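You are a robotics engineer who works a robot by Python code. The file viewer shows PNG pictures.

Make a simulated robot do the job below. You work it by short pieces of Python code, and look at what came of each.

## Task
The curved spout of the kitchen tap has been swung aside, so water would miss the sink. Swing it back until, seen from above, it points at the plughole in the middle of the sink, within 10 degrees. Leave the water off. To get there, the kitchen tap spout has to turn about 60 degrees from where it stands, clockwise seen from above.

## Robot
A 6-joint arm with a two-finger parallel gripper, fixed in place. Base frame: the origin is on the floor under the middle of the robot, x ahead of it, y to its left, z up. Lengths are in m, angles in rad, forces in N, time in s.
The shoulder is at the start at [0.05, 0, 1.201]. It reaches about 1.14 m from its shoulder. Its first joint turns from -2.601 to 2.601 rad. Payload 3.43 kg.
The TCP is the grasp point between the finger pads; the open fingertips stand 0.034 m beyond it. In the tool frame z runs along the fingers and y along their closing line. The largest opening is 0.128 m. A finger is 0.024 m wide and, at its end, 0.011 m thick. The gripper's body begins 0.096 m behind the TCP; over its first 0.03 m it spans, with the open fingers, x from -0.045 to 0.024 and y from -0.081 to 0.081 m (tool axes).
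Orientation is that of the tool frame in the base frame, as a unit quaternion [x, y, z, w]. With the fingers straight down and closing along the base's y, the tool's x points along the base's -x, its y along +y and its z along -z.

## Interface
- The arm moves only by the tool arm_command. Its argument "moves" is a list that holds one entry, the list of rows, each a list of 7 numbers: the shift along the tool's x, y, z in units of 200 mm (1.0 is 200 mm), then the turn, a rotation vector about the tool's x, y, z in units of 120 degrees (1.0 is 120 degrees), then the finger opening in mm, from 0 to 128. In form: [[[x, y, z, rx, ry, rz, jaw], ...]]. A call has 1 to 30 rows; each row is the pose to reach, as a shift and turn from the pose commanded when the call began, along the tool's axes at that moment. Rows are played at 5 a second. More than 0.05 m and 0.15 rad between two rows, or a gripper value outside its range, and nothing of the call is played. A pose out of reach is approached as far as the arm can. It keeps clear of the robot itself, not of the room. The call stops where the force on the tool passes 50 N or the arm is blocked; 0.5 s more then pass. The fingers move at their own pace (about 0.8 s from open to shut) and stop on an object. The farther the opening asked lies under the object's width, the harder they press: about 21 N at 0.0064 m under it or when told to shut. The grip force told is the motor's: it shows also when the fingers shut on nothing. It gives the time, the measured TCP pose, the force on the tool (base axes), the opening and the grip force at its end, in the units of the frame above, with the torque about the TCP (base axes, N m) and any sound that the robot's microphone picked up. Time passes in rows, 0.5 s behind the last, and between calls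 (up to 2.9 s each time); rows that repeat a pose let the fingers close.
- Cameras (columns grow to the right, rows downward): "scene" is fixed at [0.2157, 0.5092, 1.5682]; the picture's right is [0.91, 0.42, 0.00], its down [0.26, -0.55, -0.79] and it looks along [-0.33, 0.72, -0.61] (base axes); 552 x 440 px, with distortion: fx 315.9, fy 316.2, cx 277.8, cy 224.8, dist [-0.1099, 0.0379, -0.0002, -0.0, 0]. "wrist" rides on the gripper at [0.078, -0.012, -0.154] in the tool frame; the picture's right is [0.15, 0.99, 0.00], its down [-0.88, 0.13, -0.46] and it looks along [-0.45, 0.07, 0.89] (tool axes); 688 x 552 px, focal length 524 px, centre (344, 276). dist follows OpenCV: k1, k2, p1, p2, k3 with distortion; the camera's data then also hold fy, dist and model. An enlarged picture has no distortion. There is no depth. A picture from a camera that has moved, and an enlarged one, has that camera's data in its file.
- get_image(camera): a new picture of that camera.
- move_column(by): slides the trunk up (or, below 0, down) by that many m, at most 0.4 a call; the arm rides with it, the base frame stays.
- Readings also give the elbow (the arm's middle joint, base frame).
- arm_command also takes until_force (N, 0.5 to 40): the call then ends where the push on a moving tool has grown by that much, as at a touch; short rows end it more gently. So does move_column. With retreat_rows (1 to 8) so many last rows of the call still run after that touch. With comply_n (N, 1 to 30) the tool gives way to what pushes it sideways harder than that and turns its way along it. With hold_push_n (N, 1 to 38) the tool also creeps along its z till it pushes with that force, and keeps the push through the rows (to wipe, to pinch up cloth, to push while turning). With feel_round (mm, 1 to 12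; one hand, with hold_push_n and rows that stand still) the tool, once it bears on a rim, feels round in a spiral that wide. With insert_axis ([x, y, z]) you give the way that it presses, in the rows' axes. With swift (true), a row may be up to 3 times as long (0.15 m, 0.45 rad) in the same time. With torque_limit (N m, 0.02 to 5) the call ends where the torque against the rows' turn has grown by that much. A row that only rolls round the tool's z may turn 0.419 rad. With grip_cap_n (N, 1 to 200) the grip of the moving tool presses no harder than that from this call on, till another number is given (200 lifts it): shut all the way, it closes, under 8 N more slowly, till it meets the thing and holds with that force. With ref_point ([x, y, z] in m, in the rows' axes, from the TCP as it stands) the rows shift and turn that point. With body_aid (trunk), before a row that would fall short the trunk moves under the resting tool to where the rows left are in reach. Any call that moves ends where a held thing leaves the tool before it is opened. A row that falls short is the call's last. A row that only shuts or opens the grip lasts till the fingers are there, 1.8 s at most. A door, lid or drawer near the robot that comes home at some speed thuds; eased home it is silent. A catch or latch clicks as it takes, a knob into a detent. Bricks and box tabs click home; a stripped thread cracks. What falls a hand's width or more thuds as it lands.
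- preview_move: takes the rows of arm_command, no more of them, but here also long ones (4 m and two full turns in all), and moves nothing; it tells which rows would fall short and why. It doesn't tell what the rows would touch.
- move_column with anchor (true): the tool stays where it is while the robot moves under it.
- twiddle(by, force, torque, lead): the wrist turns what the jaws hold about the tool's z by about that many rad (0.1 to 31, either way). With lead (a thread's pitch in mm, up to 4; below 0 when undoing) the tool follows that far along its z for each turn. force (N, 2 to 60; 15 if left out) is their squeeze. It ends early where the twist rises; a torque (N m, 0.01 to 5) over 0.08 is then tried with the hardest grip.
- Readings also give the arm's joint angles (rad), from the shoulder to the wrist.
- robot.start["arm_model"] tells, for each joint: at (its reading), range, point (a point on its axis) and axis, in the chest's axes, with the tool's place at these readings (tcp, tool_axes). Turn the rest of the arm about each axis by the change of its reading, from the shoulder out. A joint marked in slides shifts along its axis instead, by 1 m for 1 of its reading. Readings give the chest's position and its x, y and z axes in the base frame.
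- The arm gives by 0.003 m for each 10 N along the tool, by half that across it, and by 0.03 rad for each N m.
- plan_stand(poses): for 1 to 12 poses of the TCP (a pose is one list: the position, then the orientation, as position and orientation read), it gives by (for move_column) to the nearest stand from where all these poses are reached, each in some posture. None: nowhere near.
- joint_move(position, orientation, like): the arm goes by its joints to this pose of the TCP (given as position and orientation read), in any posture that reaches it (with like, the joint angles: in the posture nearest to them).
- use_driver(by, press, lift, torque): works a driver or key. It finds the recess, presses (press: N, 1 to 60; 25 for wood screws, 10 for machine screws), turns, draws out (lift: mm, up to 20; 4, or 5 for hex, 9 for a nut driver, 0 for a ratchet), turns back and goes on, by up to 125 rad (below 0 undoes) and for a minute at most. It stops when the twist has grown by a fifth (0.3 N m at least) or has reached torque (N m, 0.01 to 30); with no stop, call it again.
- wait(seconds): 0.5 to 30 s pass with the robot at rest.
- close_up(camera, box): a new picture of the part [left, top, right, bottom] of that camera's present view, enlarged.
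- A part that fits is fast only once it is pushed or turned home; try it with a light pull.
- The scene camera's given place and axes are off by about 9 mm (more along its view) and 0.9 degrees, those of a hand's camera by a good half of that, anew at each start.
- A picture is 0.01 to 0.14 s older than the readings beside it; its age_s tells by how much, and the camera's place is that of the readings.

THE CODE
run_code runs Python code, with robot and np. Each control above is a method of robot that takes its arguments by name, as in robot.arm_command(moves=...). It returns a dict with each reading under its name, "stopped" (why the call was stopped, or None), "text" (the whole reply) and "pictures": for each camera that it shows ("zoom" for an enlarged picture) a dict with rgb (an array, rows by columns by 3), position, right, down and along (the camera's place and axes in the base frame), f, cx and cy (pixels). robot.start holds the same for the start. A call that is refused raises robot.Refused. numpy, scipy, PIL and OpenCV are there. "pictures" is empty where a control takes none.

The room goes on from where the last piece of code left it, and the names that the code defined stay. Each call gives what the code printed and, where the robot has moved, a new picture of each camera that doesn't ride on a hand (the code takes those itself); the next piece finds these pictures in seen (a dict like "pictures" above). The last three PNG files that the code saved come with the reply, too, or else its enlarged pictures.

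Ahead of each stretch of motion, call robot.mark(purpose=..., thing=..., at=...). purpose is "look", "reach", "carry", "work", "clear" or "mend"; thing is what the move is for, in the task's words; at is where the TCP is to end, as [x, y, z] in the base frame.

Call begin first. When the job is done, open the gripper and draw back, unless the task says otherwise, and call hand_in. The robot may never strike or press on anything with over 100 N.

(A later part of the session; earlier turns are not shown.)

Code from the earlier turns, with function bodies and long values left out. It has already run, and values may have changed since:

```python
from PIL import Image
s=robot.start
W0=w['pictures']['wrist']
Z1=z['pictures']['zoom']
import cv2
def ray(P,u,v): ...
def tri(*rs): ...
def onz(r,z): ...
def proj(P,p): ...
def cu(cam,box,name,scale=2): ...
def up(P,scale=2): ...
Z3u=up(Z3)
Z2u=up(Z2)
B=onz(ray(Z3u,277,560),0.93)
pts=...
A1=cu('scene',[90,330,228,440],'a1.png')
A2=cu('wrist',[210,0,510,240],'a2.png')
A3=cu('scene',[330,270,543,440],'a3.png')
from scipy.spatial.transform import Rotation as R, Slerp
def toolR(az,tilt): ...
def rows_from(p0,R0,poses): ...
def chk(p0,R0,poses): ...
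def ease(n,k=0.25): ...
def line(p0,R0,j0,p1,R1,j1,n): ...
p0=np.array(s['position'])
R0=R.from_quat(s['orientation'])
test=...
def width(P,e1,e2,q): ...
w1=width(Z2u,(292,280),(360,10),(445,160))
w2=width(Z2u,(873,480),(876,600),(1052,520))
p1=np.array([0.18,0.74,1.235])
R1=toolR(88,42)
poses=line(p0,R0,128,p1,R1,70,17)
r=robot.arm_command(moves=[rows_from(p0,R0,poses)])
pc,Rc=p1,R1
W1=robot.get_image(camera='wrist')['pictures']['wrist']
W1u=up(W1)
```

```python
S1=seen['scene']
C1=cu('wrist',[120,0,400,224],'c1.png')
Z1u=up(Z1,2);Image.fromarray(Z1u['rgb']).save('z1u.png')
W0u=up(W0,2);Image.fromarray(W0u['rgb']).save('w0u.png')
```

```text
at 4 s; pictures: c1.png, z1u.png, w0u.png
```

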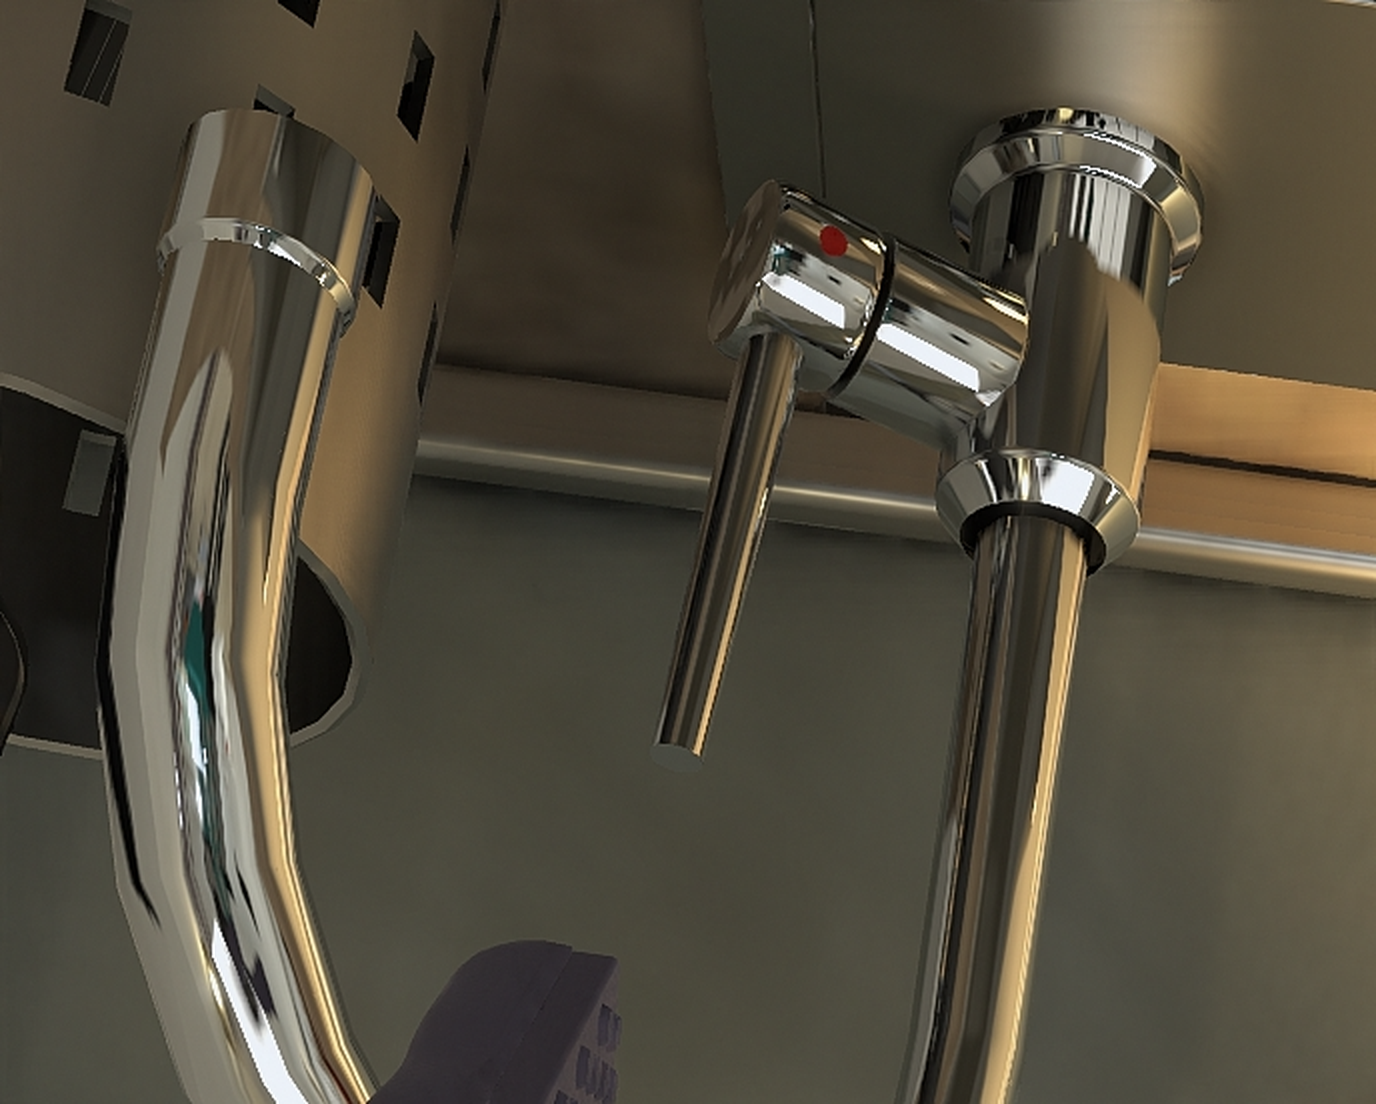

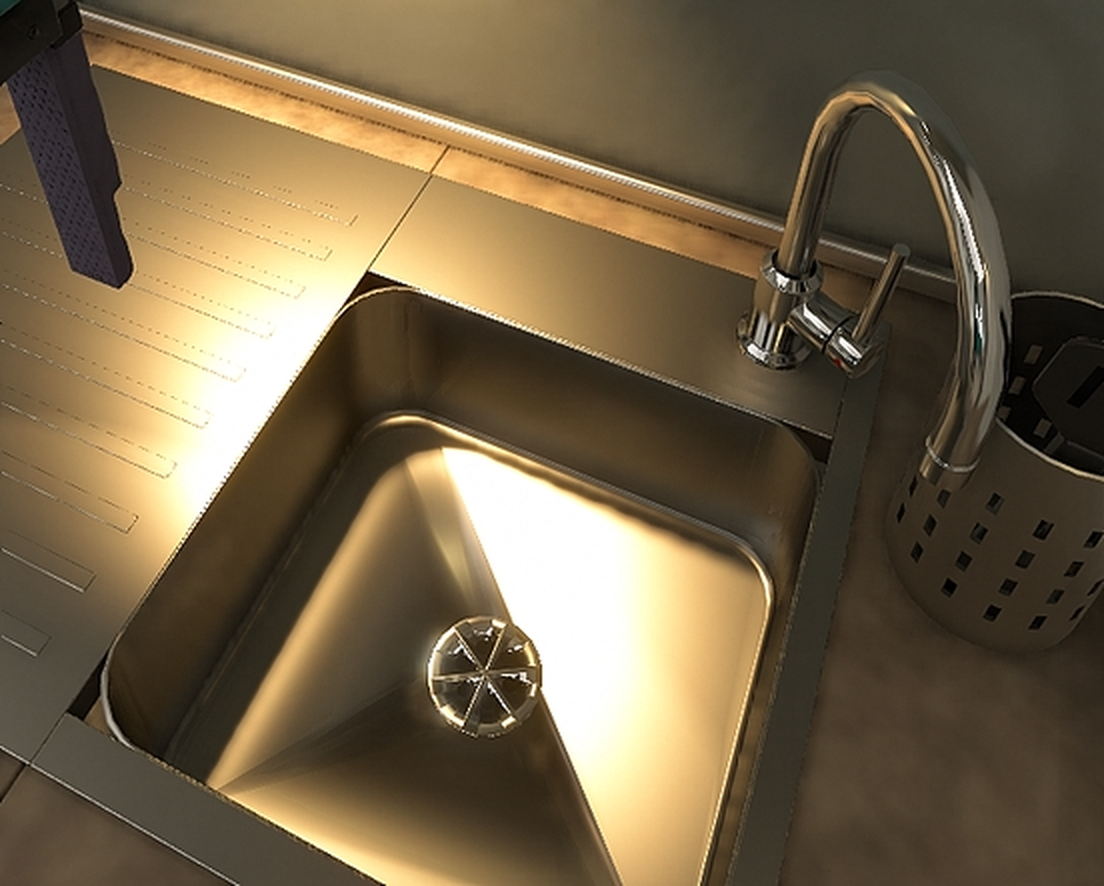

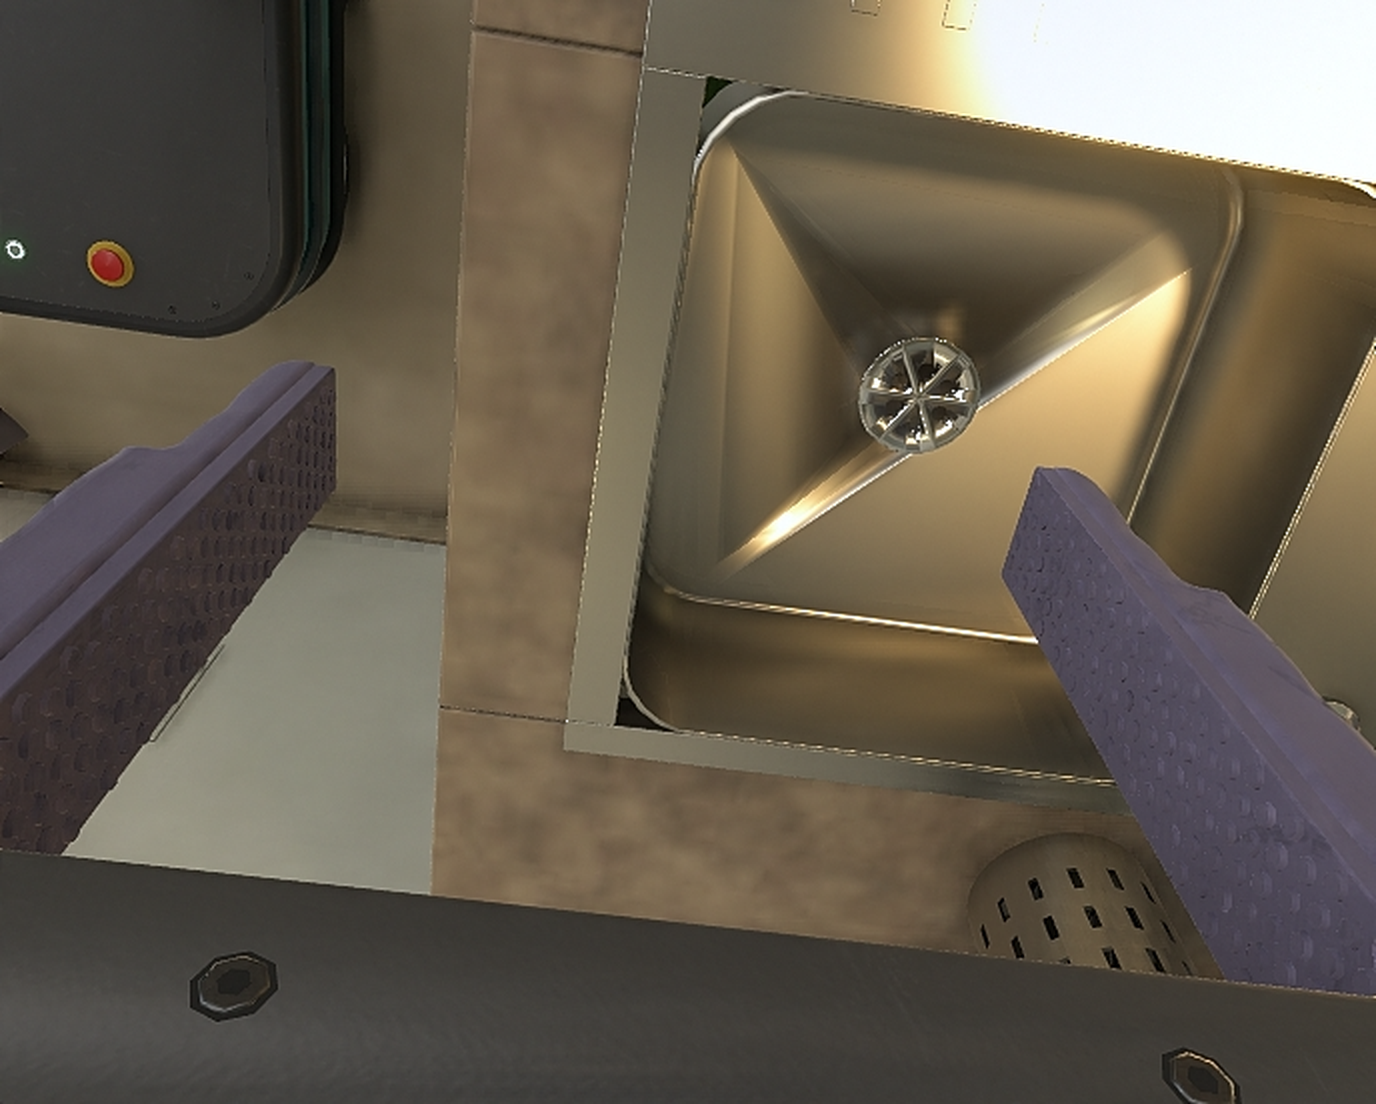

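```python
from scipy.optimize import least_squares
def isS(P): return np.allclose(P['position'],[0.2157,0.5092,1.5682],atol=1e-3)
def corr(P,c):
    x=c[:6] if isS(P) else c[6:12]
    M=np.c_[P['right'],P['down'],P['along']];M2=M@R.from_rotvec(x[3:]).as_matrix()
    Q=dict(P);Q['position']=np.array(P['position'])+M@x[:3];Q['right'],Q['down'],Q['along']=M2.T;return Q
obs={
'NL':[(A1,617,543),(A2,657,176)],'NL2':[(A1,546,646),(A2,511,153)],
'g1':[(A1,557,429),(A2,987,24)],'g2':[(A1,585,391),(A2,1050,34)],'g3':[(A1,651,302),(A2,1199,60)],'g4':[(A1,676,268),(A2,1259,69)],
'FL':[(Z1u,368,271),(W1u,1318,72)],'FL2':[(Z1u,432,176),(W1u,1193,211)],
'FR':[(Z3u,396,762)],'NR':[(W0u,615,726)],
'drain':[(Z1u,484,675),(A2,1145,910)],
'red':[(Z2u,484,638),(C1,833,241)],'lever':[(Z2u,693,272),(C1,677,757)],
'collar':[(Z2u,335,338),(C1,1038,513)],'foot':[(Z2u,279,556),(C1,1077,216)],
'ring':[(Z3u,634,789),(C1,257,281)],
's1':[(A3,547,220),(W1u,166,310)],'s2':[(A3,602,244),(W1u,106,297)],'s3':[(A3,664,269),(W1u,45,283)],
}
flat=['NL','NL2','g1','g2','g3','g4','FL','FL2','FR','NR']
def solve():
    names=list(obs)
    X0=[tri(*[ray(*o) for o in obs[n]])[0] if len(obs[n])>1 else onz(ray(*obs[n][0]),.93) for n in names]
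    def res(x):
        c=x[:12];zz=x[12];X=dict(zip(names,x[13:].reshape(-1,3)))
        r=list(c/np.array([.005,.005,.008,.009,.009,.009,.003,.003,.004,.005,.005,.005]))
        for n in names:
            for P,u,v in obs[n]: r+=list((proj(corr(P,c),X[n])[0]-[u,v])/P['f']/0.0015)
        r+=[(X[n][2]-zz)/0.001 for n in flat]
        r+=list((X['collar']-X['foot'])[:2]/0.001)
        r+=list((X['NL']+X['FR']-X['NR']-X['FL'])[:2]/0.001)
        r+=[(X['FL']-X['NL'])@(X['NR']-X['NL'])/0.33/0.001]
        # middle of the four fingertip corners lies on the tool axis
        Wc=corr(W0u,c)
        for (sx,sy,u,v) in [(1,-1,335,370),(-1,-1,336,488),(1,1,1036,467),(-1,1,1002,573)]:
            q=p0+R0.apply([sx*0.012,sy*0.0641,0.034]);r+=list((proj(Wc,q)[0]-[u,v])/Wc['f']/0.008)
        return np.array(r)
    so=least_squares(res,np.r_[np.zeros(12),.93,np.ravel(X0)])
    cov=np.linalg.inv(so.jac.T@so.jac);sd=np.sqrt(np.diag(cov))
    print('cost',2*so.cost,len(so.fun)-len(so.x),so.x[:13]);print(np.round(so.fun,1))
    X=dict(zip(names,so.x[13:].reshape(-1,3)))
    for n,e in zip(names,sd[13:].reshape(-1,3)):print(n,X[n],e)
    return so.x[:12],X
cal,X=solve()
ax=(X['collar']+X['foot'])/2
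for n in('ring','drain'):
    d=X[n]-ax;print(n,np.degrees(np.arctan2(d[1],d[0])),np.hypot(*d[:2]))
```

```text
cost 1849.2718623249832 37 [ 0.0044 -0.0067  0.0145 -0.0387  0.0232  0.0479 -0.0023 -0.0085  0.0165
 -0.0373 -0.0051 -0.0005  0.9472]
[ 0.9 -1.3  1.8 -4.3  2.6  5.3 -0.8 -2.8  4.1 -7.5 -1.  -0.1 -7.5 12.4
 14.2  4.5 -8.  12.5 13.3  2.4  7.6 -8.4 -8.1 -3.3  7.  -8.4 -7.8 -3.
  5.4 -8.  -6.6 -2.4  4.8 -7.9 -6.2 -2.1  1.2  3.5  2.6  4.  -0.4  1.
 -0.2  0.8 -0.3 -0.5 -3.1 -0.1 -2.9  5.1  5.2  2.1 -1.4 -0.8 -1.  -0.3
 -2.1 -1.2 -1.7 -0.5 -2.2  0.5 -1.3  0.3 -0.9 -2.1 -1.  -1.  -0.1 -0.1
 -0.1 -0.   0.7  0.7  0.6  0.3  0.4  0.5  0.4  0.2 -0.5 -0.6 -0.4 -0.2
  1.7  2.8  0.1 -0.  -0.2 -0.3 -3.4 -0.4 -0.2 -0.1  0.2  0.5  0.4 -0.4
  3.4 -1.  -1.5 -0.8 -0.2  4.2 -0.8  3.3  0.5]
NL [-0.0815  0.6388  0.9489] [0.0012 0.0009 0.004 ]
NL2 [-0.0826  0.6134  0.9499] [0.0013 0.0011 0.004 ]
g1 [-0.1138  0.6748  0.9472] [0.0014 0.0009 0.0041]
g2 [-0.1137  0.6855  0.9471] [0.0014 0.0009 0.0041]
g3 [-0.1134  0.7113  0.947 ] [0.0014 0.0009 0.0041]
g4 [-0.1134  0.7217  0.9468] [0.0014 0.0009 0.0041]
FL [-0.0666  0.9598  0.9438] [0.0017 0.0024 0.004 ]
FL2 [-0.0648  1.0606  0.9468] [0.0021 0.0034 0.0041]
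FR [0.2525 0.9482 0.9469] [0.0018 0.0035 0.0041]
NR [0.2372 0.6276 0.9471] [0.0027 0.0017 0.0041]
drain [0.0825 0.7894 0.8051] [0.0013 0.0019 0.0065]
red [0.2431 0.9684 0.9938] [0.0015 0.005  0.0044]
lever [0.2591 0.9884 1.0802] [0.0015 0.0047 0.0029]
collar [0.2049 1.0058 1.017 ] [0.0012 0.0048 0.0038]
foot [0.2047 1.0054 0.9548] [0.0013 0.0048 0.0046]
ring [0.2966 0.8692 1.0809] [0.002  0.0039 0.0029]
s1 [0.336  0.8728 1.1483] [0.0022 0.0036 0.0019]
s2 [0.352  0.8703 1.1476] [0.0024 0.0036 0.0019]
s3 [0.3697 0.8699 1.1457] [0.0026 0.0036 0.0019]
ring -56.05506858521239 0.16444672166431504
drain -119.48857109187507 0.24839404588743202
at 4 s; pictures: none, as the robot has not moved
```

```python
obs.update({'g1':[(A1,651,302),(A2,987,24)],'g2':[(A1,676,268),(A2,1050,34)],'g3':[(A1,737,185),(A2,1199,60)],'g4':[(A1,759,154),(A2,1259,69)]})
cal,X=solve()
ax=(X['collar']+X['foot'])/2
for n in('ring','drain'):
    d=X[n]-ax;print(n,np.degrees(np.arctan2(d[1],d[0])),np.hypot(*d[:2]))
d=X['ring']-ax;a=np.arctan2(d[1],d[0]);u=np.array([np.cos(a),np.sin(a),0]);n=np.array([-u[1],u[0],0])
def prof(P,pts):
    out=[]
    for p in pts:
        o,d=ray(corr(P,cal),*p);q=o+d*((ax-o)@n)/(d@n);out.append([(q-ax)@u,*q])
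    return np.array(out)
print(prof(Z3u,pts))
print(prof(W1u,[(354,65),(345,112),(328,190),(320,280),(328,350),(350,430),(480,567),(530,577),(580,555),(620,490),(640,390),(658,230)]))
for a_,b_ in [((474,220),(250,270)),((520,157),(190,400)),((700,313),(15,222))]: print(tri(ray(corr(A3,cal),*a_),ray(corr(W1u,cal),*b_)))
```

```text
cost 19.983711901202916 37 [-0.0002  0.0089 -0.0143 -0.0221  0.0074  0.0065 -0.001  -0.0013  0.0046
 -0.0004  0.0016 -0.0009  0.8981]
[-0.   1.8 -1.8 -2.5  0.8  0.7 -0.3 -0.4  1.1 -0.1  0.3 -0.2 -0.6 -0.2
 -0.   0.2 -0.4 -0.2  0.   0.3  0.1  0.4  0.3 -0.1  0.2  0.1 -0.  -0.1
  0.1  0.3  0.1 -0.1  0.3  0.1 -0.  -0.2 -0.   0.3 -0.1  0.2  0.2 -0.3
  0.1 -0.2 -0.2  0.1  0.1  0.2  0.2 -0.3 -0.3 -0.2  0.3  0.2  0.2  0.1
 -0.  -0.  -0.  -0.   0.1  0.2  0.1  0.1  0.1 -0.2  0.  -0.1 -0.4 -0.4
 -0.3 -0.2  0.1  0.2  0.1  0.1  0.2  0.3  0.2  0.1 -0.1 -0.2 -0.1 -0.1
 -0.3 -0.2  0.2  0.1  0.1  0.1 -0.1  0.1  0.1 -0.1  0.   0.   0.2  0.1
 -0.   0.2 -0.5  0.1  0.  -0.5 -0.4 -0.7  0.3]
NL [-0.0954  0.6333  0.8978] [0.0015 0.0011 0.0048]
NL2 [-0.0952  0.6051  0.8979] [0.0015 0.0012 0.0048]
g1 [-0.1303  0.6903  0.8982] [0.0017 0.0009 0.0049]
g2 [-0.1304  0.7021  0.8982] [0.0017 0.001  0.0049]
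g3 [-0.1303  0.7309  0.8982] [0.0017 0.001  0.0049]
g4 [-0.1305  0.7423  0.8982] [0.0018 0.0011 0.0049]
FL [-0.0965  0.9783  0.898 ] [0.002  0.0027 0.0048]
FL2 [-0.0978  1.0921  0.8982] [0.0024 0.0038 0.0049]
FR [0.2576 0.9796 0.8982] [0.002  0.0039 0.0048]
NR [0.2585 0.6344 0.898 ] [0.0029 0.0019 0.0049]
drain [0.0803 0.8055 0.7424] [0.0015 0.0023 0.0078]
red [0.2474 1.0026 0.9479] [0.0017 0.0065 0.006 ]
lever [0.2626 1.0134 1.0543] [0.0017 0.0057 0.0037]
collar [0.2034 1.0448 0.9733] [0.0013 0.0062 0.0051]
foot [0.2034 1.0447 0.9008] [0.0014 0.0063 0.0062]
ring [0.3046 0.8787 1.0618] [0.0023 0.0046 0.0037]
s1 [0.3445 0.8793 1.1383] [0.0026 0.0041 0.0023]
s2 [0.3619 0.8774 1.1374] [0.0028 0.0041 0.0023]
s3 [0.3814 0.878  1.135 ] [0.003  0.0041 0.0023]
ring -58.63967089462111 0.19444218814588626
drain -117.2152444502536 0.26904600758151226
[[ 0.0038  0.2054  1.0415  0.9802]
 [ 0.0002  0.2035  1.0446  1.0395]
 [-0.      0.2034  1.0448  1.088 ]
 [ 0.0063  0.2066  1.0394  1.1265]
 [ 0.0319  0.22    1.0175  1.1636]
 [ 0.0734  0.2416  0.9821  1.1851]
 [ 0.112   0.2617  0.9491  1.1898]
 [ 0.1455  0.2791  0.9206  1.1829]
 [ 0.1695  0.2916  0.9001  1.1614]
 [ 0.1882  0.3013  0.8841  1.1301]
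 [ 0.1961  0.3054  0.8773  1.0935]
 [ 0.1954  0.3051  0.8779  1.0622]
 [ 0.195   0.3048  0.8783  1.0433]]
[[ 0.1951  0.3049  0.8782  1.0431]
 [ 0.1944  0.3046  0.8787  1.0609]
 [ 0.1942  0.3044  0.879   1.0901]
 [ 0.1897  0.3021  0.8828  1.1198]
 [ 0.1811  0.2976  0.8901  1.14  ]
 [ 0.166   0.2898  0.903   1.1612]
 [ 0.0926  0.2516  0.9657  1.1868]
 [ 0.0617  0.2355  0.9921  1.1824]
 [ 0.0296  0.2188  1.0195  1.1638]
 [ 0.0054  0.2062  1.0402  1.1254]
 [-0.0005  0.2031  1.0452  1.0725]
 [ 0.0021  0.2044  1.043   0.9865]]
(array([0.3265, 0.8879, 1.1168]), [5.62360813347054e-05, 5.623608133465637e-05])
(array([0.3276, 0.8746, 1.1685]), [0.0008870905888884532, 0.0008870905888883148])
(array([0.4004, 0.8843, 1.1123]), [0.00035505748124889055, 0.00035505748124875047])
at 4 s; pictures: none, as the robot has not moved
```

```python
A3c=corr(A3,cal)
print('upstand',onz(ray(A3c,613,700),.896),onz(ray(A3c,612,450),.896),onz(ray(A3c,682,700),.926))
def onx(r,x):
    o,d=r;return o+d*(x-o[0])/d[0]
print('edge',onx(ray(A3c,860,885),.465),onx(ray(A3c,1103,722),.465))
print('corner',onx(ray(A3c,752,0),.465),onx(ray(corr(W1u,cal),97,770),.465))
print('2nd utensil',tri(ray(A3c,650,170),ray(corr(W1u,cal),75,410)))
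a0=np.degrees(a);a1=np.degrees(np.arctan2(*(X['drain']-ax)[[1,0]]))
rg,zg,tilt=0.130,1.183,54
def gpose(ang,back=0):
    Q=toolR(ang+180,tilt);t=np.radians(ang)
    return np.array([ax[0]+rg*np.cos(t),ax[1]+rg*np.sin(t),zg])-back*Q.apply([0,0,1]),Q
pg,Rg=gpose(a0);pp,_=gpose(a0,0.08)
print(pg,pp)
for q in [(0.024,-.085,-.096),(0.024,-.085,-.16),(0.1,-.04,-.17),(0,-.065,-.246)]:print(q,pg+Rg.apply(q),pp+Rg.apply(q))
test=[(pp,Rg,56),(pg,Rg,56)]+[(*gpose(t),56) for t in np.linspace(a0,a1,6)[1:]]+[(*gpose(a1,.1),56)]
print(robot.preview_move(moves=[rows_from(pc,Rc,test)])['text'])
Su=up(corr(S1,cal),2);im=Su['rgb'].copy()
for x_ in(-.045,.024):
  for y_ in(-.081,.081):
    for z_ in(-.096,-.15):
        cv2.circle(im,tuple(int(v) for v in proj(Su,pc+Rc.apply([x_,y_,z_]))[0]),3,(255,0,0),-1)
for y_ in(-.065,0,.065):cv2.circle(im,tuple(int(v) for v in proj(Su,pc+Rc.apply([0,y_,-.246]))[0]),3,(255,255,0),-1)
Image.fromarray(im).save('o.png')
```

```text
upstand [0.4452 0.8569 0.896 ] [0.4446 0.9724 0.896 ] [0.46   0.8519 0.926 ]
edge [0.465  0.7555 1.0392] [0.465  0.7557 1.1658]
corner [0.465  1.1619 1.0249] [0.465  1.1607 1.2754]
2nd utensil (array([0.3645, 0.8825, 1.173 ]), [0.00030321147701236164, 0.00030321147701243683])
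[0.271  0.9338 1.183 ] [0.2955 0.8936 1.2477]
(0.024, -0.085, -0.096) [0.3831 0.9132 1.2466] [0.4076 0.8731 1.3113]
(0.024, -0.085, -0.16) [0.4027 0.8811 1.2983] [0.4271 0.841  1.3631]
(0.1, -0.04, -0.17) [0.3993 0.8002 1.2618] [0.4238 0.76   1.3265]
(0, -0.065, -0.246) [0.4018 0.8441 1.382 ] [0.4263 0.804  1.4467]
every row is in reach
at 4 s; pictures: scene, o.png
```

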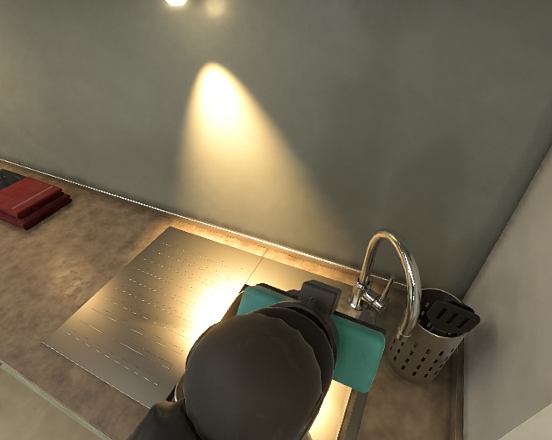

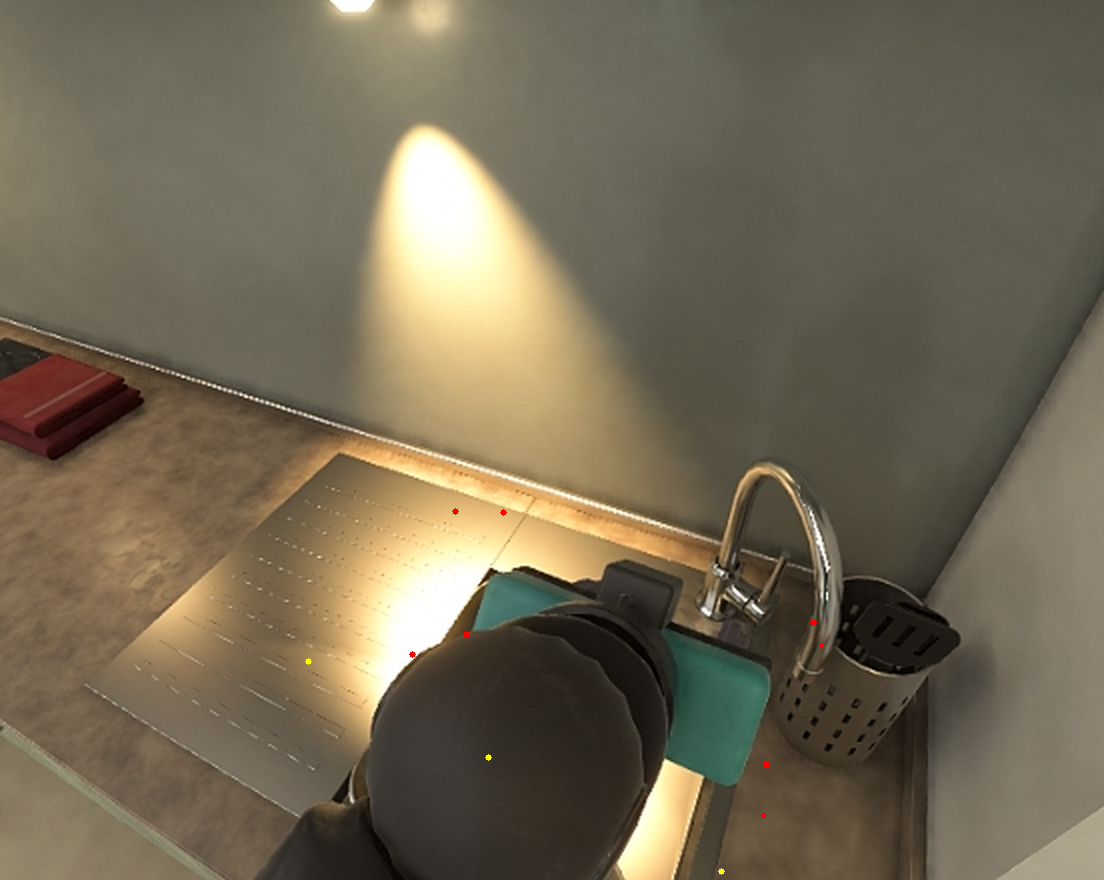

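```python
pp=pg+0.025*u+np.array([0,0,0.073])
poses=line(pc,Rc,70,pp,Rg,58,10)
poses=[(p+np.array([0,0,0.012*np.sin(np.pi*s_)]),Q,j) for (p,Q,j),s_ in zip(poses,ease(10))]
chk(pc,Rc,poses)
rows=rows_from(pc,Rc,poses)
t=robot.preview_move(moves=[rows])['text'];print(t)
if 'every row' in t:
    robot.mark(purpose='reach',thing='kitchen tap spout',at=pg.tolist())
    r=robot.arm_command(moves=[rows]);print(r['text']);r2=r
    pc,Rc=pp,Rg
    W2=robot.get_image(camera='wrist')['pictures']['wrist'];W2u=up(W2)
    def model(ang):
        t=np.radians(ang);uu=np.array([np.cos(t),np.sin(t),0]);b=np.array([ax[0],ax[1],0])
        pr=[(0,z) for z in np.linspace(.9,1.09,6)]+[(.0972*(1-np.cos(k)),1.09+.0972*np.sin(k)) for k in np.linspace(0,np.pi,16)]+[(.1944,1.062),(.1944,1.043)]
        return np.array([b+uu*r_+[0,0,z] for r_,z in pr])
    def over(P,ang,name,extra=()):
        Q=corr(P,cal);im=P['rgb'].copy()
        for q in proj(Q,model(ang)):cv2.circle(im,(int(q[0]),int(q[1])),3,(255,0,0),-1)
        for e in extra:
            q=proj(Q,e)[0];cv2.circle(im,(int(q[0]),int(q[1])),5,(0,255,0),-1)
        Image.fromarray(im).save(name)
    over(W2u,a0,'w2.png',[pg]);print(pp)
```

```text
10 max step 0.027403612783299735 0.08128448303601062
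every row is in reach
time: 6.3
position: [0.2841, 0.9136, 1.2558]
orientation: [0.829, -0.466, -0.269, -0.151]
ft_force: [0.1, -0.4, 0.4]
torque: [0.01, -0.03, 0.01]
grip_width: 0.0589
finger_force: 0.0
joint angles: [-1.197, 1.862, 0.0, 0.365, 0.49, -1.461, -0.873]
elbow: [0.3242, 0.6989, 1.4268]
joints allow a turn about the tool's z of: [3.84, -2.094]
trunk travel left (down, up): [-0.676, 0.034]
chest position: [0.0003, -0.0004, 1.2007]
chest axes: [[1.0, 0.0, 0.0001], [0.0, 1.0, 0.0], [-0.0001, 0.0, 1.0]]
[0.284  0.9124 1.256 ]
at 6 s; pictures: scene, w2.png
```

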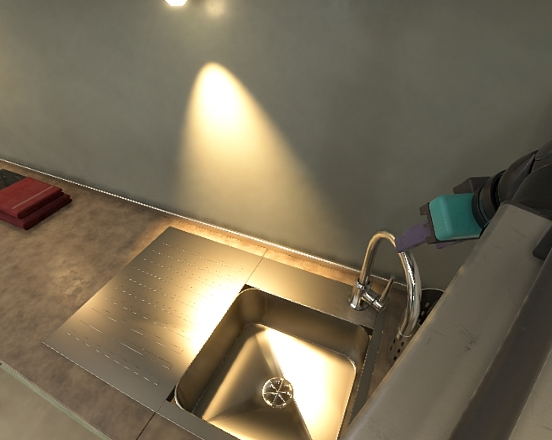

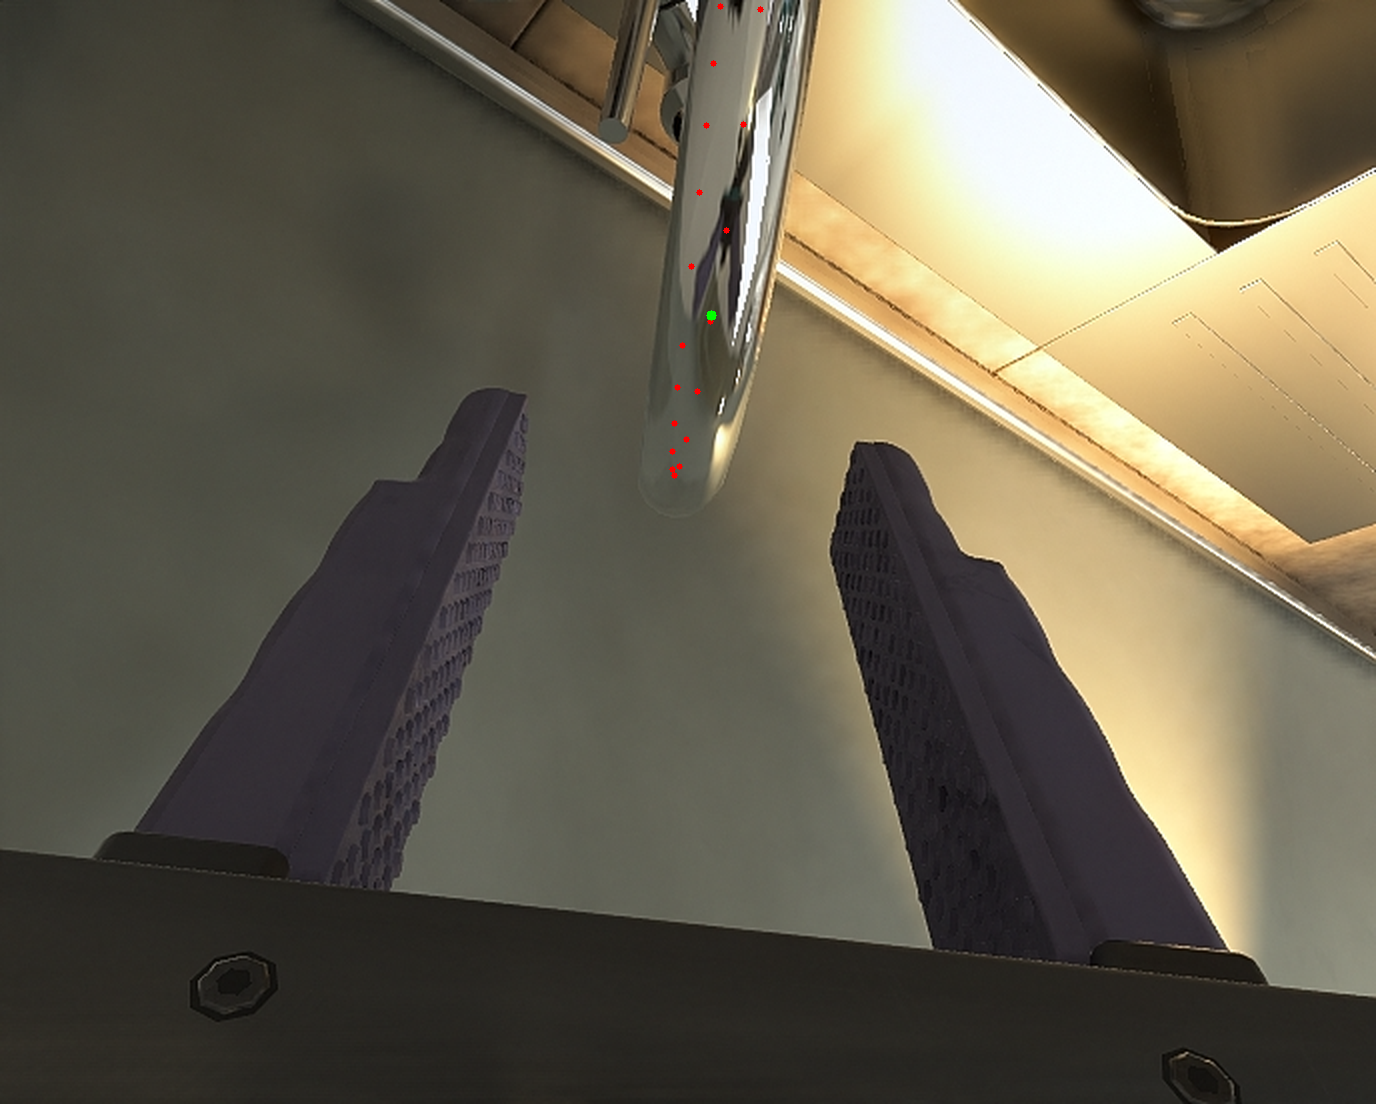

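```python
obs['lever'].append((W2u,613,129));obs['FL'].append((W2u,1218,253));obs['FL2'].append((W2u,995,373))
cal,X=solve()
ax=(X['collar']+X['foot'])/2
a0=np.degrees(np.arctan2(*(X['ring']-ax)[[1,0]]));a1=np.degrees(np.arctan2(*(X['drain']-ax)[[1,0]]));print(ax,a0,a1,np.hypot(*(X['ring']-ax)[:2]))
a=np.radians(a0);u=np.array([np.cos(a),np.sin(a),0]);n=np.array([-u[1],u[0],0])
print(prof(Z3u,pts))
over(W2u,a0,'w2.png',[gpose(a0)[0]]);print(gpose(a0)[0])
```

```text
cost 376.06650643849224 43 [-0.0024  0.0161 -0.016  -0.0152  0.0078 -0.002  -0.0025 -0.0011  0.0052
  0.006   0.0066 -0.0033  0.8831]
[-0.5  3.2 -2.  -1.7  0.9 -0.2 -0.8 -0.4  1.3  1.2  1.3 -0.7 -0.7  0.8
 -0.4  0.1 -0.4  0.5  0.6  0.2  0.4  0.5  0.2 -0.3  0.6  0.1 -0.2 -0.4
  0.7  0.2 -0.1 -0.4  0.9 -0.  -0.3 -0.5 -1.8  1.6  1.3 -2.8 -5.   1.9
  1.5 -7.2 -4.3  6.8  9.1 -5.9 -0.4  2.   1.8 -0.1 -0.   0.   0.   0.
  0.7  0.5  0.5  0.2 -0.2  2.3 -0.7 -0.8 -0.2  1.8  0.6  0.2  0.4  0.
  0.2  0.3  0.3  0.2 -0.4 -0.5 -0.3 -0.2 -0.3 -0.4 -0.2 -0.2 -0.2 -0.3
 -0.2 -0.1 -0.5 -1.  -0.5 -0.4  0.2  0.1  0.3  0.2  0.3  0.3  2.9 -5.5
  1.1  0.2 -0.1 -0.  -0.3  1.5 -0.3  0.5 -0.1  0.4  0.5 -0.   0.3 -0.3
  1. ]
NL [-0.0976  0.6332  0.8833] [0.0013 0.001  0.0026]
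NL2 [-0.0974  0.6049  0.8832] [0.0013 0.0011 0.0026]
g1 [-0.1338  0.6919  0.8834] [0.0014 0.0009 0.0027]
g2 [-0.134   0.704   0.8833] [0.0014 0.0009 0.0027]
g3 [-0.1341  0.7335  0.8833] [0.0014 0.0009 0.0027]
g4 [-0.1344  0.7453  0.8833] [0.0013 0.0009 0.0027]
FL [-0.1022  0.9816  0.886 ] [0.0011 0.0011 0.0025]
FL2 [-0.1126  1.1227  0.8776] [0.0014 0.0018 0.0025]
FR [0.2589 0.9876 0.8841] [0.0016 0.0018 0.0026]
NR [0.2639 0.6377 0.8833] [0.0019 0.0015 0.0027]
drain [0.0798 0.8106 0.7278] [0.0013 0.0017 0.0057]
red [0.2483 1.0095 0.939 ] [0.0014 0.0052 0.0048]
lever [0.2627 1.0115 1.0519] [0.001  0.0012 0.0016]
collar [0.2033 1.0541 0.9634] [0.0012 0.0047 0.0038]
foot [0.2034 1.0541 0.889 ] [0.0012 0.0047 0.0046]
ring [0.3048 0.8781 1.0605] [0.0017 0.0034 0.0028]
s1 [0.3443 0.8785 1.1373] [0.0019 0.0029 0.0018]
s2 [0.3618 0.8768 1.1364] [0.002  0.0029 0.0018]
s3 [0.3814 0.8778 1.1338] [0.0021 0.0028 0.0018]
[0.2033 1.0541 0.9262] -60.01579432068414 -116.89783825344217 0.2031638727147152
[[ 0.0029  0.2047  1.0516  0.969 ]
 [-0.0015  0.2026  1.0554  1.0283]
 [-0.0022  0.2022  1.056   1.0772]
 [ 0.0043  0.2055  1.0503  1.1163]
 [ 0.0316  0.2191  1.0267  1.1549]
 [ 0.0759  0.2412  0.9884  1.1782]
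 [ 0.1167  0.2617  0.953   1.1843]
 [ 0.152   0.2793  0.9225  1.1786]
 [ 0.1771  0.2918  0.9007  1.1581]
 [ 0.1967  0.3016  0.8838  1.1277]
 [ 0.2049  0.3057  0.8766  1.0919]
 [ 0.2042  0.3054  0.8772  1.061 ]
 [ 0.2038  0.3052  0.8775  1.0423]]
[0.2683 0.9415 1.183 ]
at 6 s; pictures: w2.png
```

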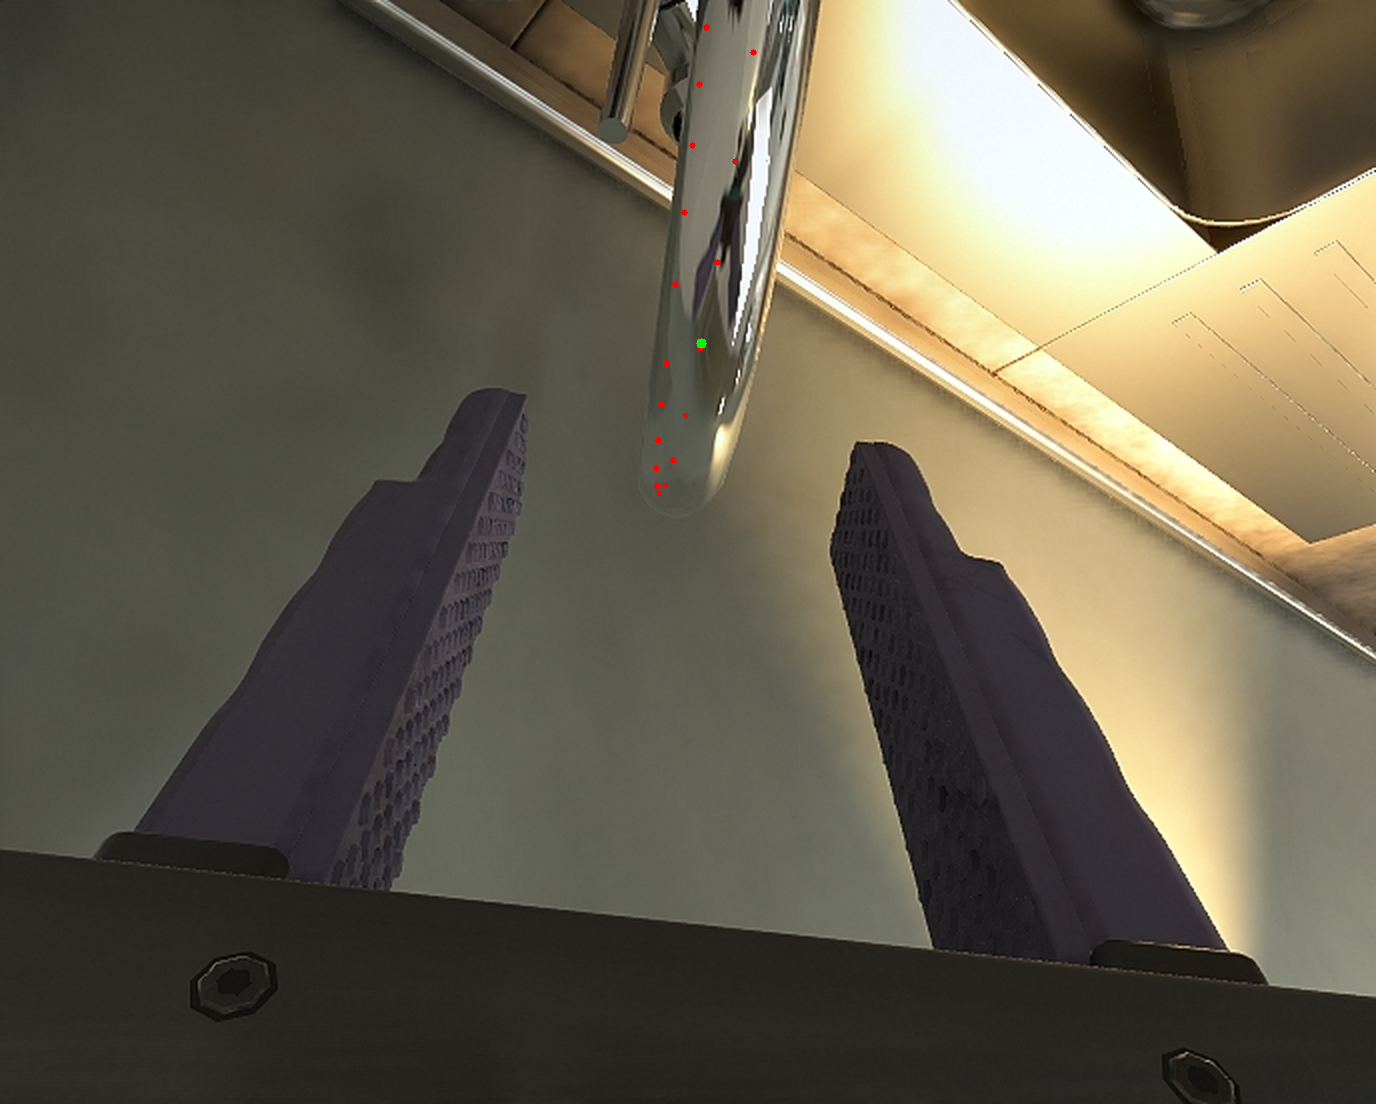

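```python
obs['FL2'].pop()
cal,X=solve()
ax=(X['collar']+X['foot'])/2
a0=np.degrees(np.arctan2(*(X['ring']-ax)[[1,0]]));a1=np.degrees(np.arctan2(*(X['drain']-ax)[[1,0]]));print(ax,a0,a1,np.hypot(*(X['ring']-ax)[:2]))
a=np.radians(a0);u=np.array([np.cos(a),np.sin(a),0]);n=np.array([-u[1],u[0],0])
print(prof(Z3u,pts))
over(W2u,a0,'w2.png',[gpose(a0)[0],X['FL2']]);print(gpose(a0)[0])
```

```text
cost 24.205851132192475 41 [-0.0007  0.009  -0.0141 -0.0228  0.0085  0.0085 -0.0009 -0.0009  0.0043
  0.0005 -0.      0.0007  0.8988]
[-0.1  1.8 -1.8 -2.5  0.9  0.9 -0.3 -0.3  1.1  0.1 -0.   0.1 -0.6 -0.2
  0.1  0.3 -0.4 -0.1  0.1  0.3  0.   0.5  0.3 -0.1  0.2  0.1 -0.  -0.1
  0.1  0.3  0.1 -0.1  0.2  0.1 -0.  -0.1  0.2  0.2 -0.3 -0.5  0.3  0.9
  0.3 -0.6  0.1 -0.5 -0.1  0.1  0.   0.1  0.2 -0.3 -0.3 -0.2  0.2  0.2
  0.2  0.1  0.1  0.6 -0.4 -0.7  0.1  0.9  0.   0.2  0.1  0.1  0.1 -0.2
 -0.  -0.1 -0.4 -0.5 -0.3 -0.2  0.1  0.1  0.1  0.1  0.2  0.3  0.2  0.1
 -0.2 -0.3 -0.2 -0.1 -0.2 -0.2  0.2  0.1  0.1  0.1 -0.2  0.1  0.  -0.1
  0.   0.   0.1  0.1  0.   0.4 -0.5  0.4 -0.1 -0.4 -0.6 -0.6  0.1]
NL [-0.0955  0.633   0.8985] [0.0013 0.001  0.0027]
NL2 [-0.0954  0.6048  0.8986] [0.0013 0.0011 0.0027]
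g1 [-0.1303  0.6899  0.8989] [0.0014 0.0009 0.0027]
g2 [-0.1304  0.7017  0.8988] [0.0014 0.0009 0.0027]
g3 [-0.1302  0.7305  0.8989] [0.0013 0.0009 0.0028]
g4 [-0.1304  0.7419  0.8988] [0.0013 0.0009 0.0028]
FL [-0.0956  0.9778  0.8986] [0.0011 0.0011 0.0025]
FL2 [-0.0969  1.0915  0.8989] [0.0015 0.0024 0.0027]
FR [0.2578 0.978  0.8988] [0.0016 0.0019 0.0027]
NR [0.2579 0.6331 0.8987] [0.002  0.0015 0.0027]
drain [0.0803 0.8044 0.7432] [0.0013 0.0017 0.0056]
red [0.2476 0.9997 0.9498] [0.0014 0.0048 0.0045]
lever [0.2631 1.0102 1.0552] [0.001  0.0012 0.0016]
collar [0.2038 1.0418 0.9751] [0.0012 0.0043 0.0036]
foot [0.2038 1.0417 0.9029] [0.0012 0.0043 0.0043]
ring [0.3043 0.8766 1.063 ] [0.0017 0.0033 0.0027]
s1 [0.3442 0.8774 1.139 ] [0.0019 0.0028 0.0018]
s2 [0.3616 0.8755 1.1381] [0.002  0.0028 0.0018]
s3 [0.3811 0.8761 1.1356] [0.0021 0.0027 0.0018]
[0.2038 1.0418 0.939 ] -58.67946638157694 -117.49531245118607 0.19332183578103437
[[0.0039 0.2058 1.0384 0.9821]
 [0.0004 0.204  1.0414 1.0412]
 [0.0002 0.2039 1.0416 1.0896]
 [0.0065 0.2072 1.0362 1.1279]
 [0.0319 0.2204 1.0145 1.1649]
 [0.0732 0.2419 0.9793 1.1863]
 [0.1115 0.2618 0.9465 1.1909]
 [0.1448 0.2791 0.9181 1.1839]
 [0.1686 0.2915 0.8977 1.1625]
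 [0.1872 0.3011 0.8818 1.1312]
 [0.1951 0.3052 0.8751 1.0947]
 [0.1943 0.3048 0.8757 1.0635]
 [0.1939 0.3046 0.8761 1.0446]]
[0.2714 0.9307 1.183 ]
at 6 s; pictures: w2.png
```

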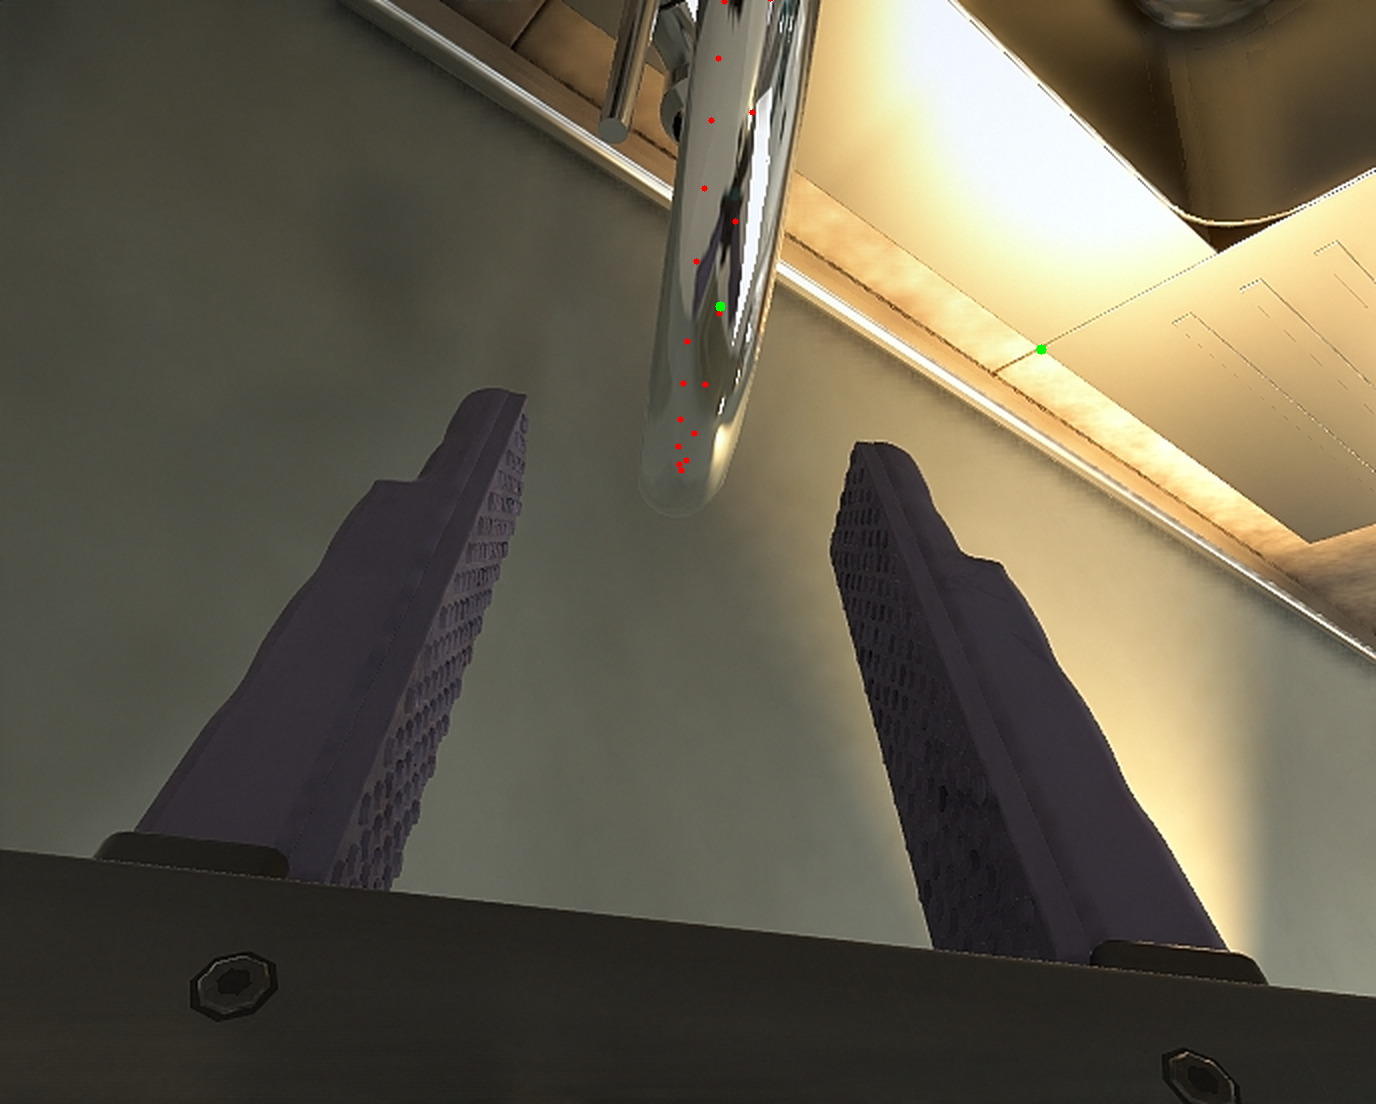

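```python
pc=pc+np.array([0.0004,0.001,0])
zg=1.184
pg,Rg=gpose(a0)
poses=line(pc,Rc,58,pg,Rg,46,6)+[(pg,Rg,14)]
chk(pc,Rc,poses)
robot.mark(purpose='reach',thing='kitchen tap spout',at=pg.tolist())
r=robot.arm_command(moves=[rows_from(pc,Rc,poses)]);print(r['text'],pg);r3=r
pc,Rc=pg,Rg
W3u=up(robot.get_image(camera='wrist')['pictures']['wrist']);over(W3u,a0,'w3.png',[pg])
```

```text
7 max step 0.01611221071271849 0.00014883477317443548
time: 8.5
position: [0.2693, 0.9304, 1.1857]
orientation: [0.83, -0.465, -0.269, -0.151]
ft_force: [-1.6, -2.3, -0.5]
torque: [0.0, 0.0, 0.14]
grip_width: 0.0228
finger_force: 18.4
joint angles: [-1.218, 1.78, 0.0, 0.36, 0.489, -1.381, -0.899]
elbow: [0.3101, 0.7146, 1.3596]
joints allow a turn about the tool's z of: [3.84, -2.094]
trunk travel left (down, up): [-0.676, 0.034]
chest position: [0.0001, -0.0004, 1.2007]
chest axes: [[1.0, 0.0, 0.0003], [0.0, 1.0, 0.0], [-0.0003, 0.0, 1.0]] [0.2714 0.9307 1.184 ]
at 9 s; pictures: scene, w3.png
```

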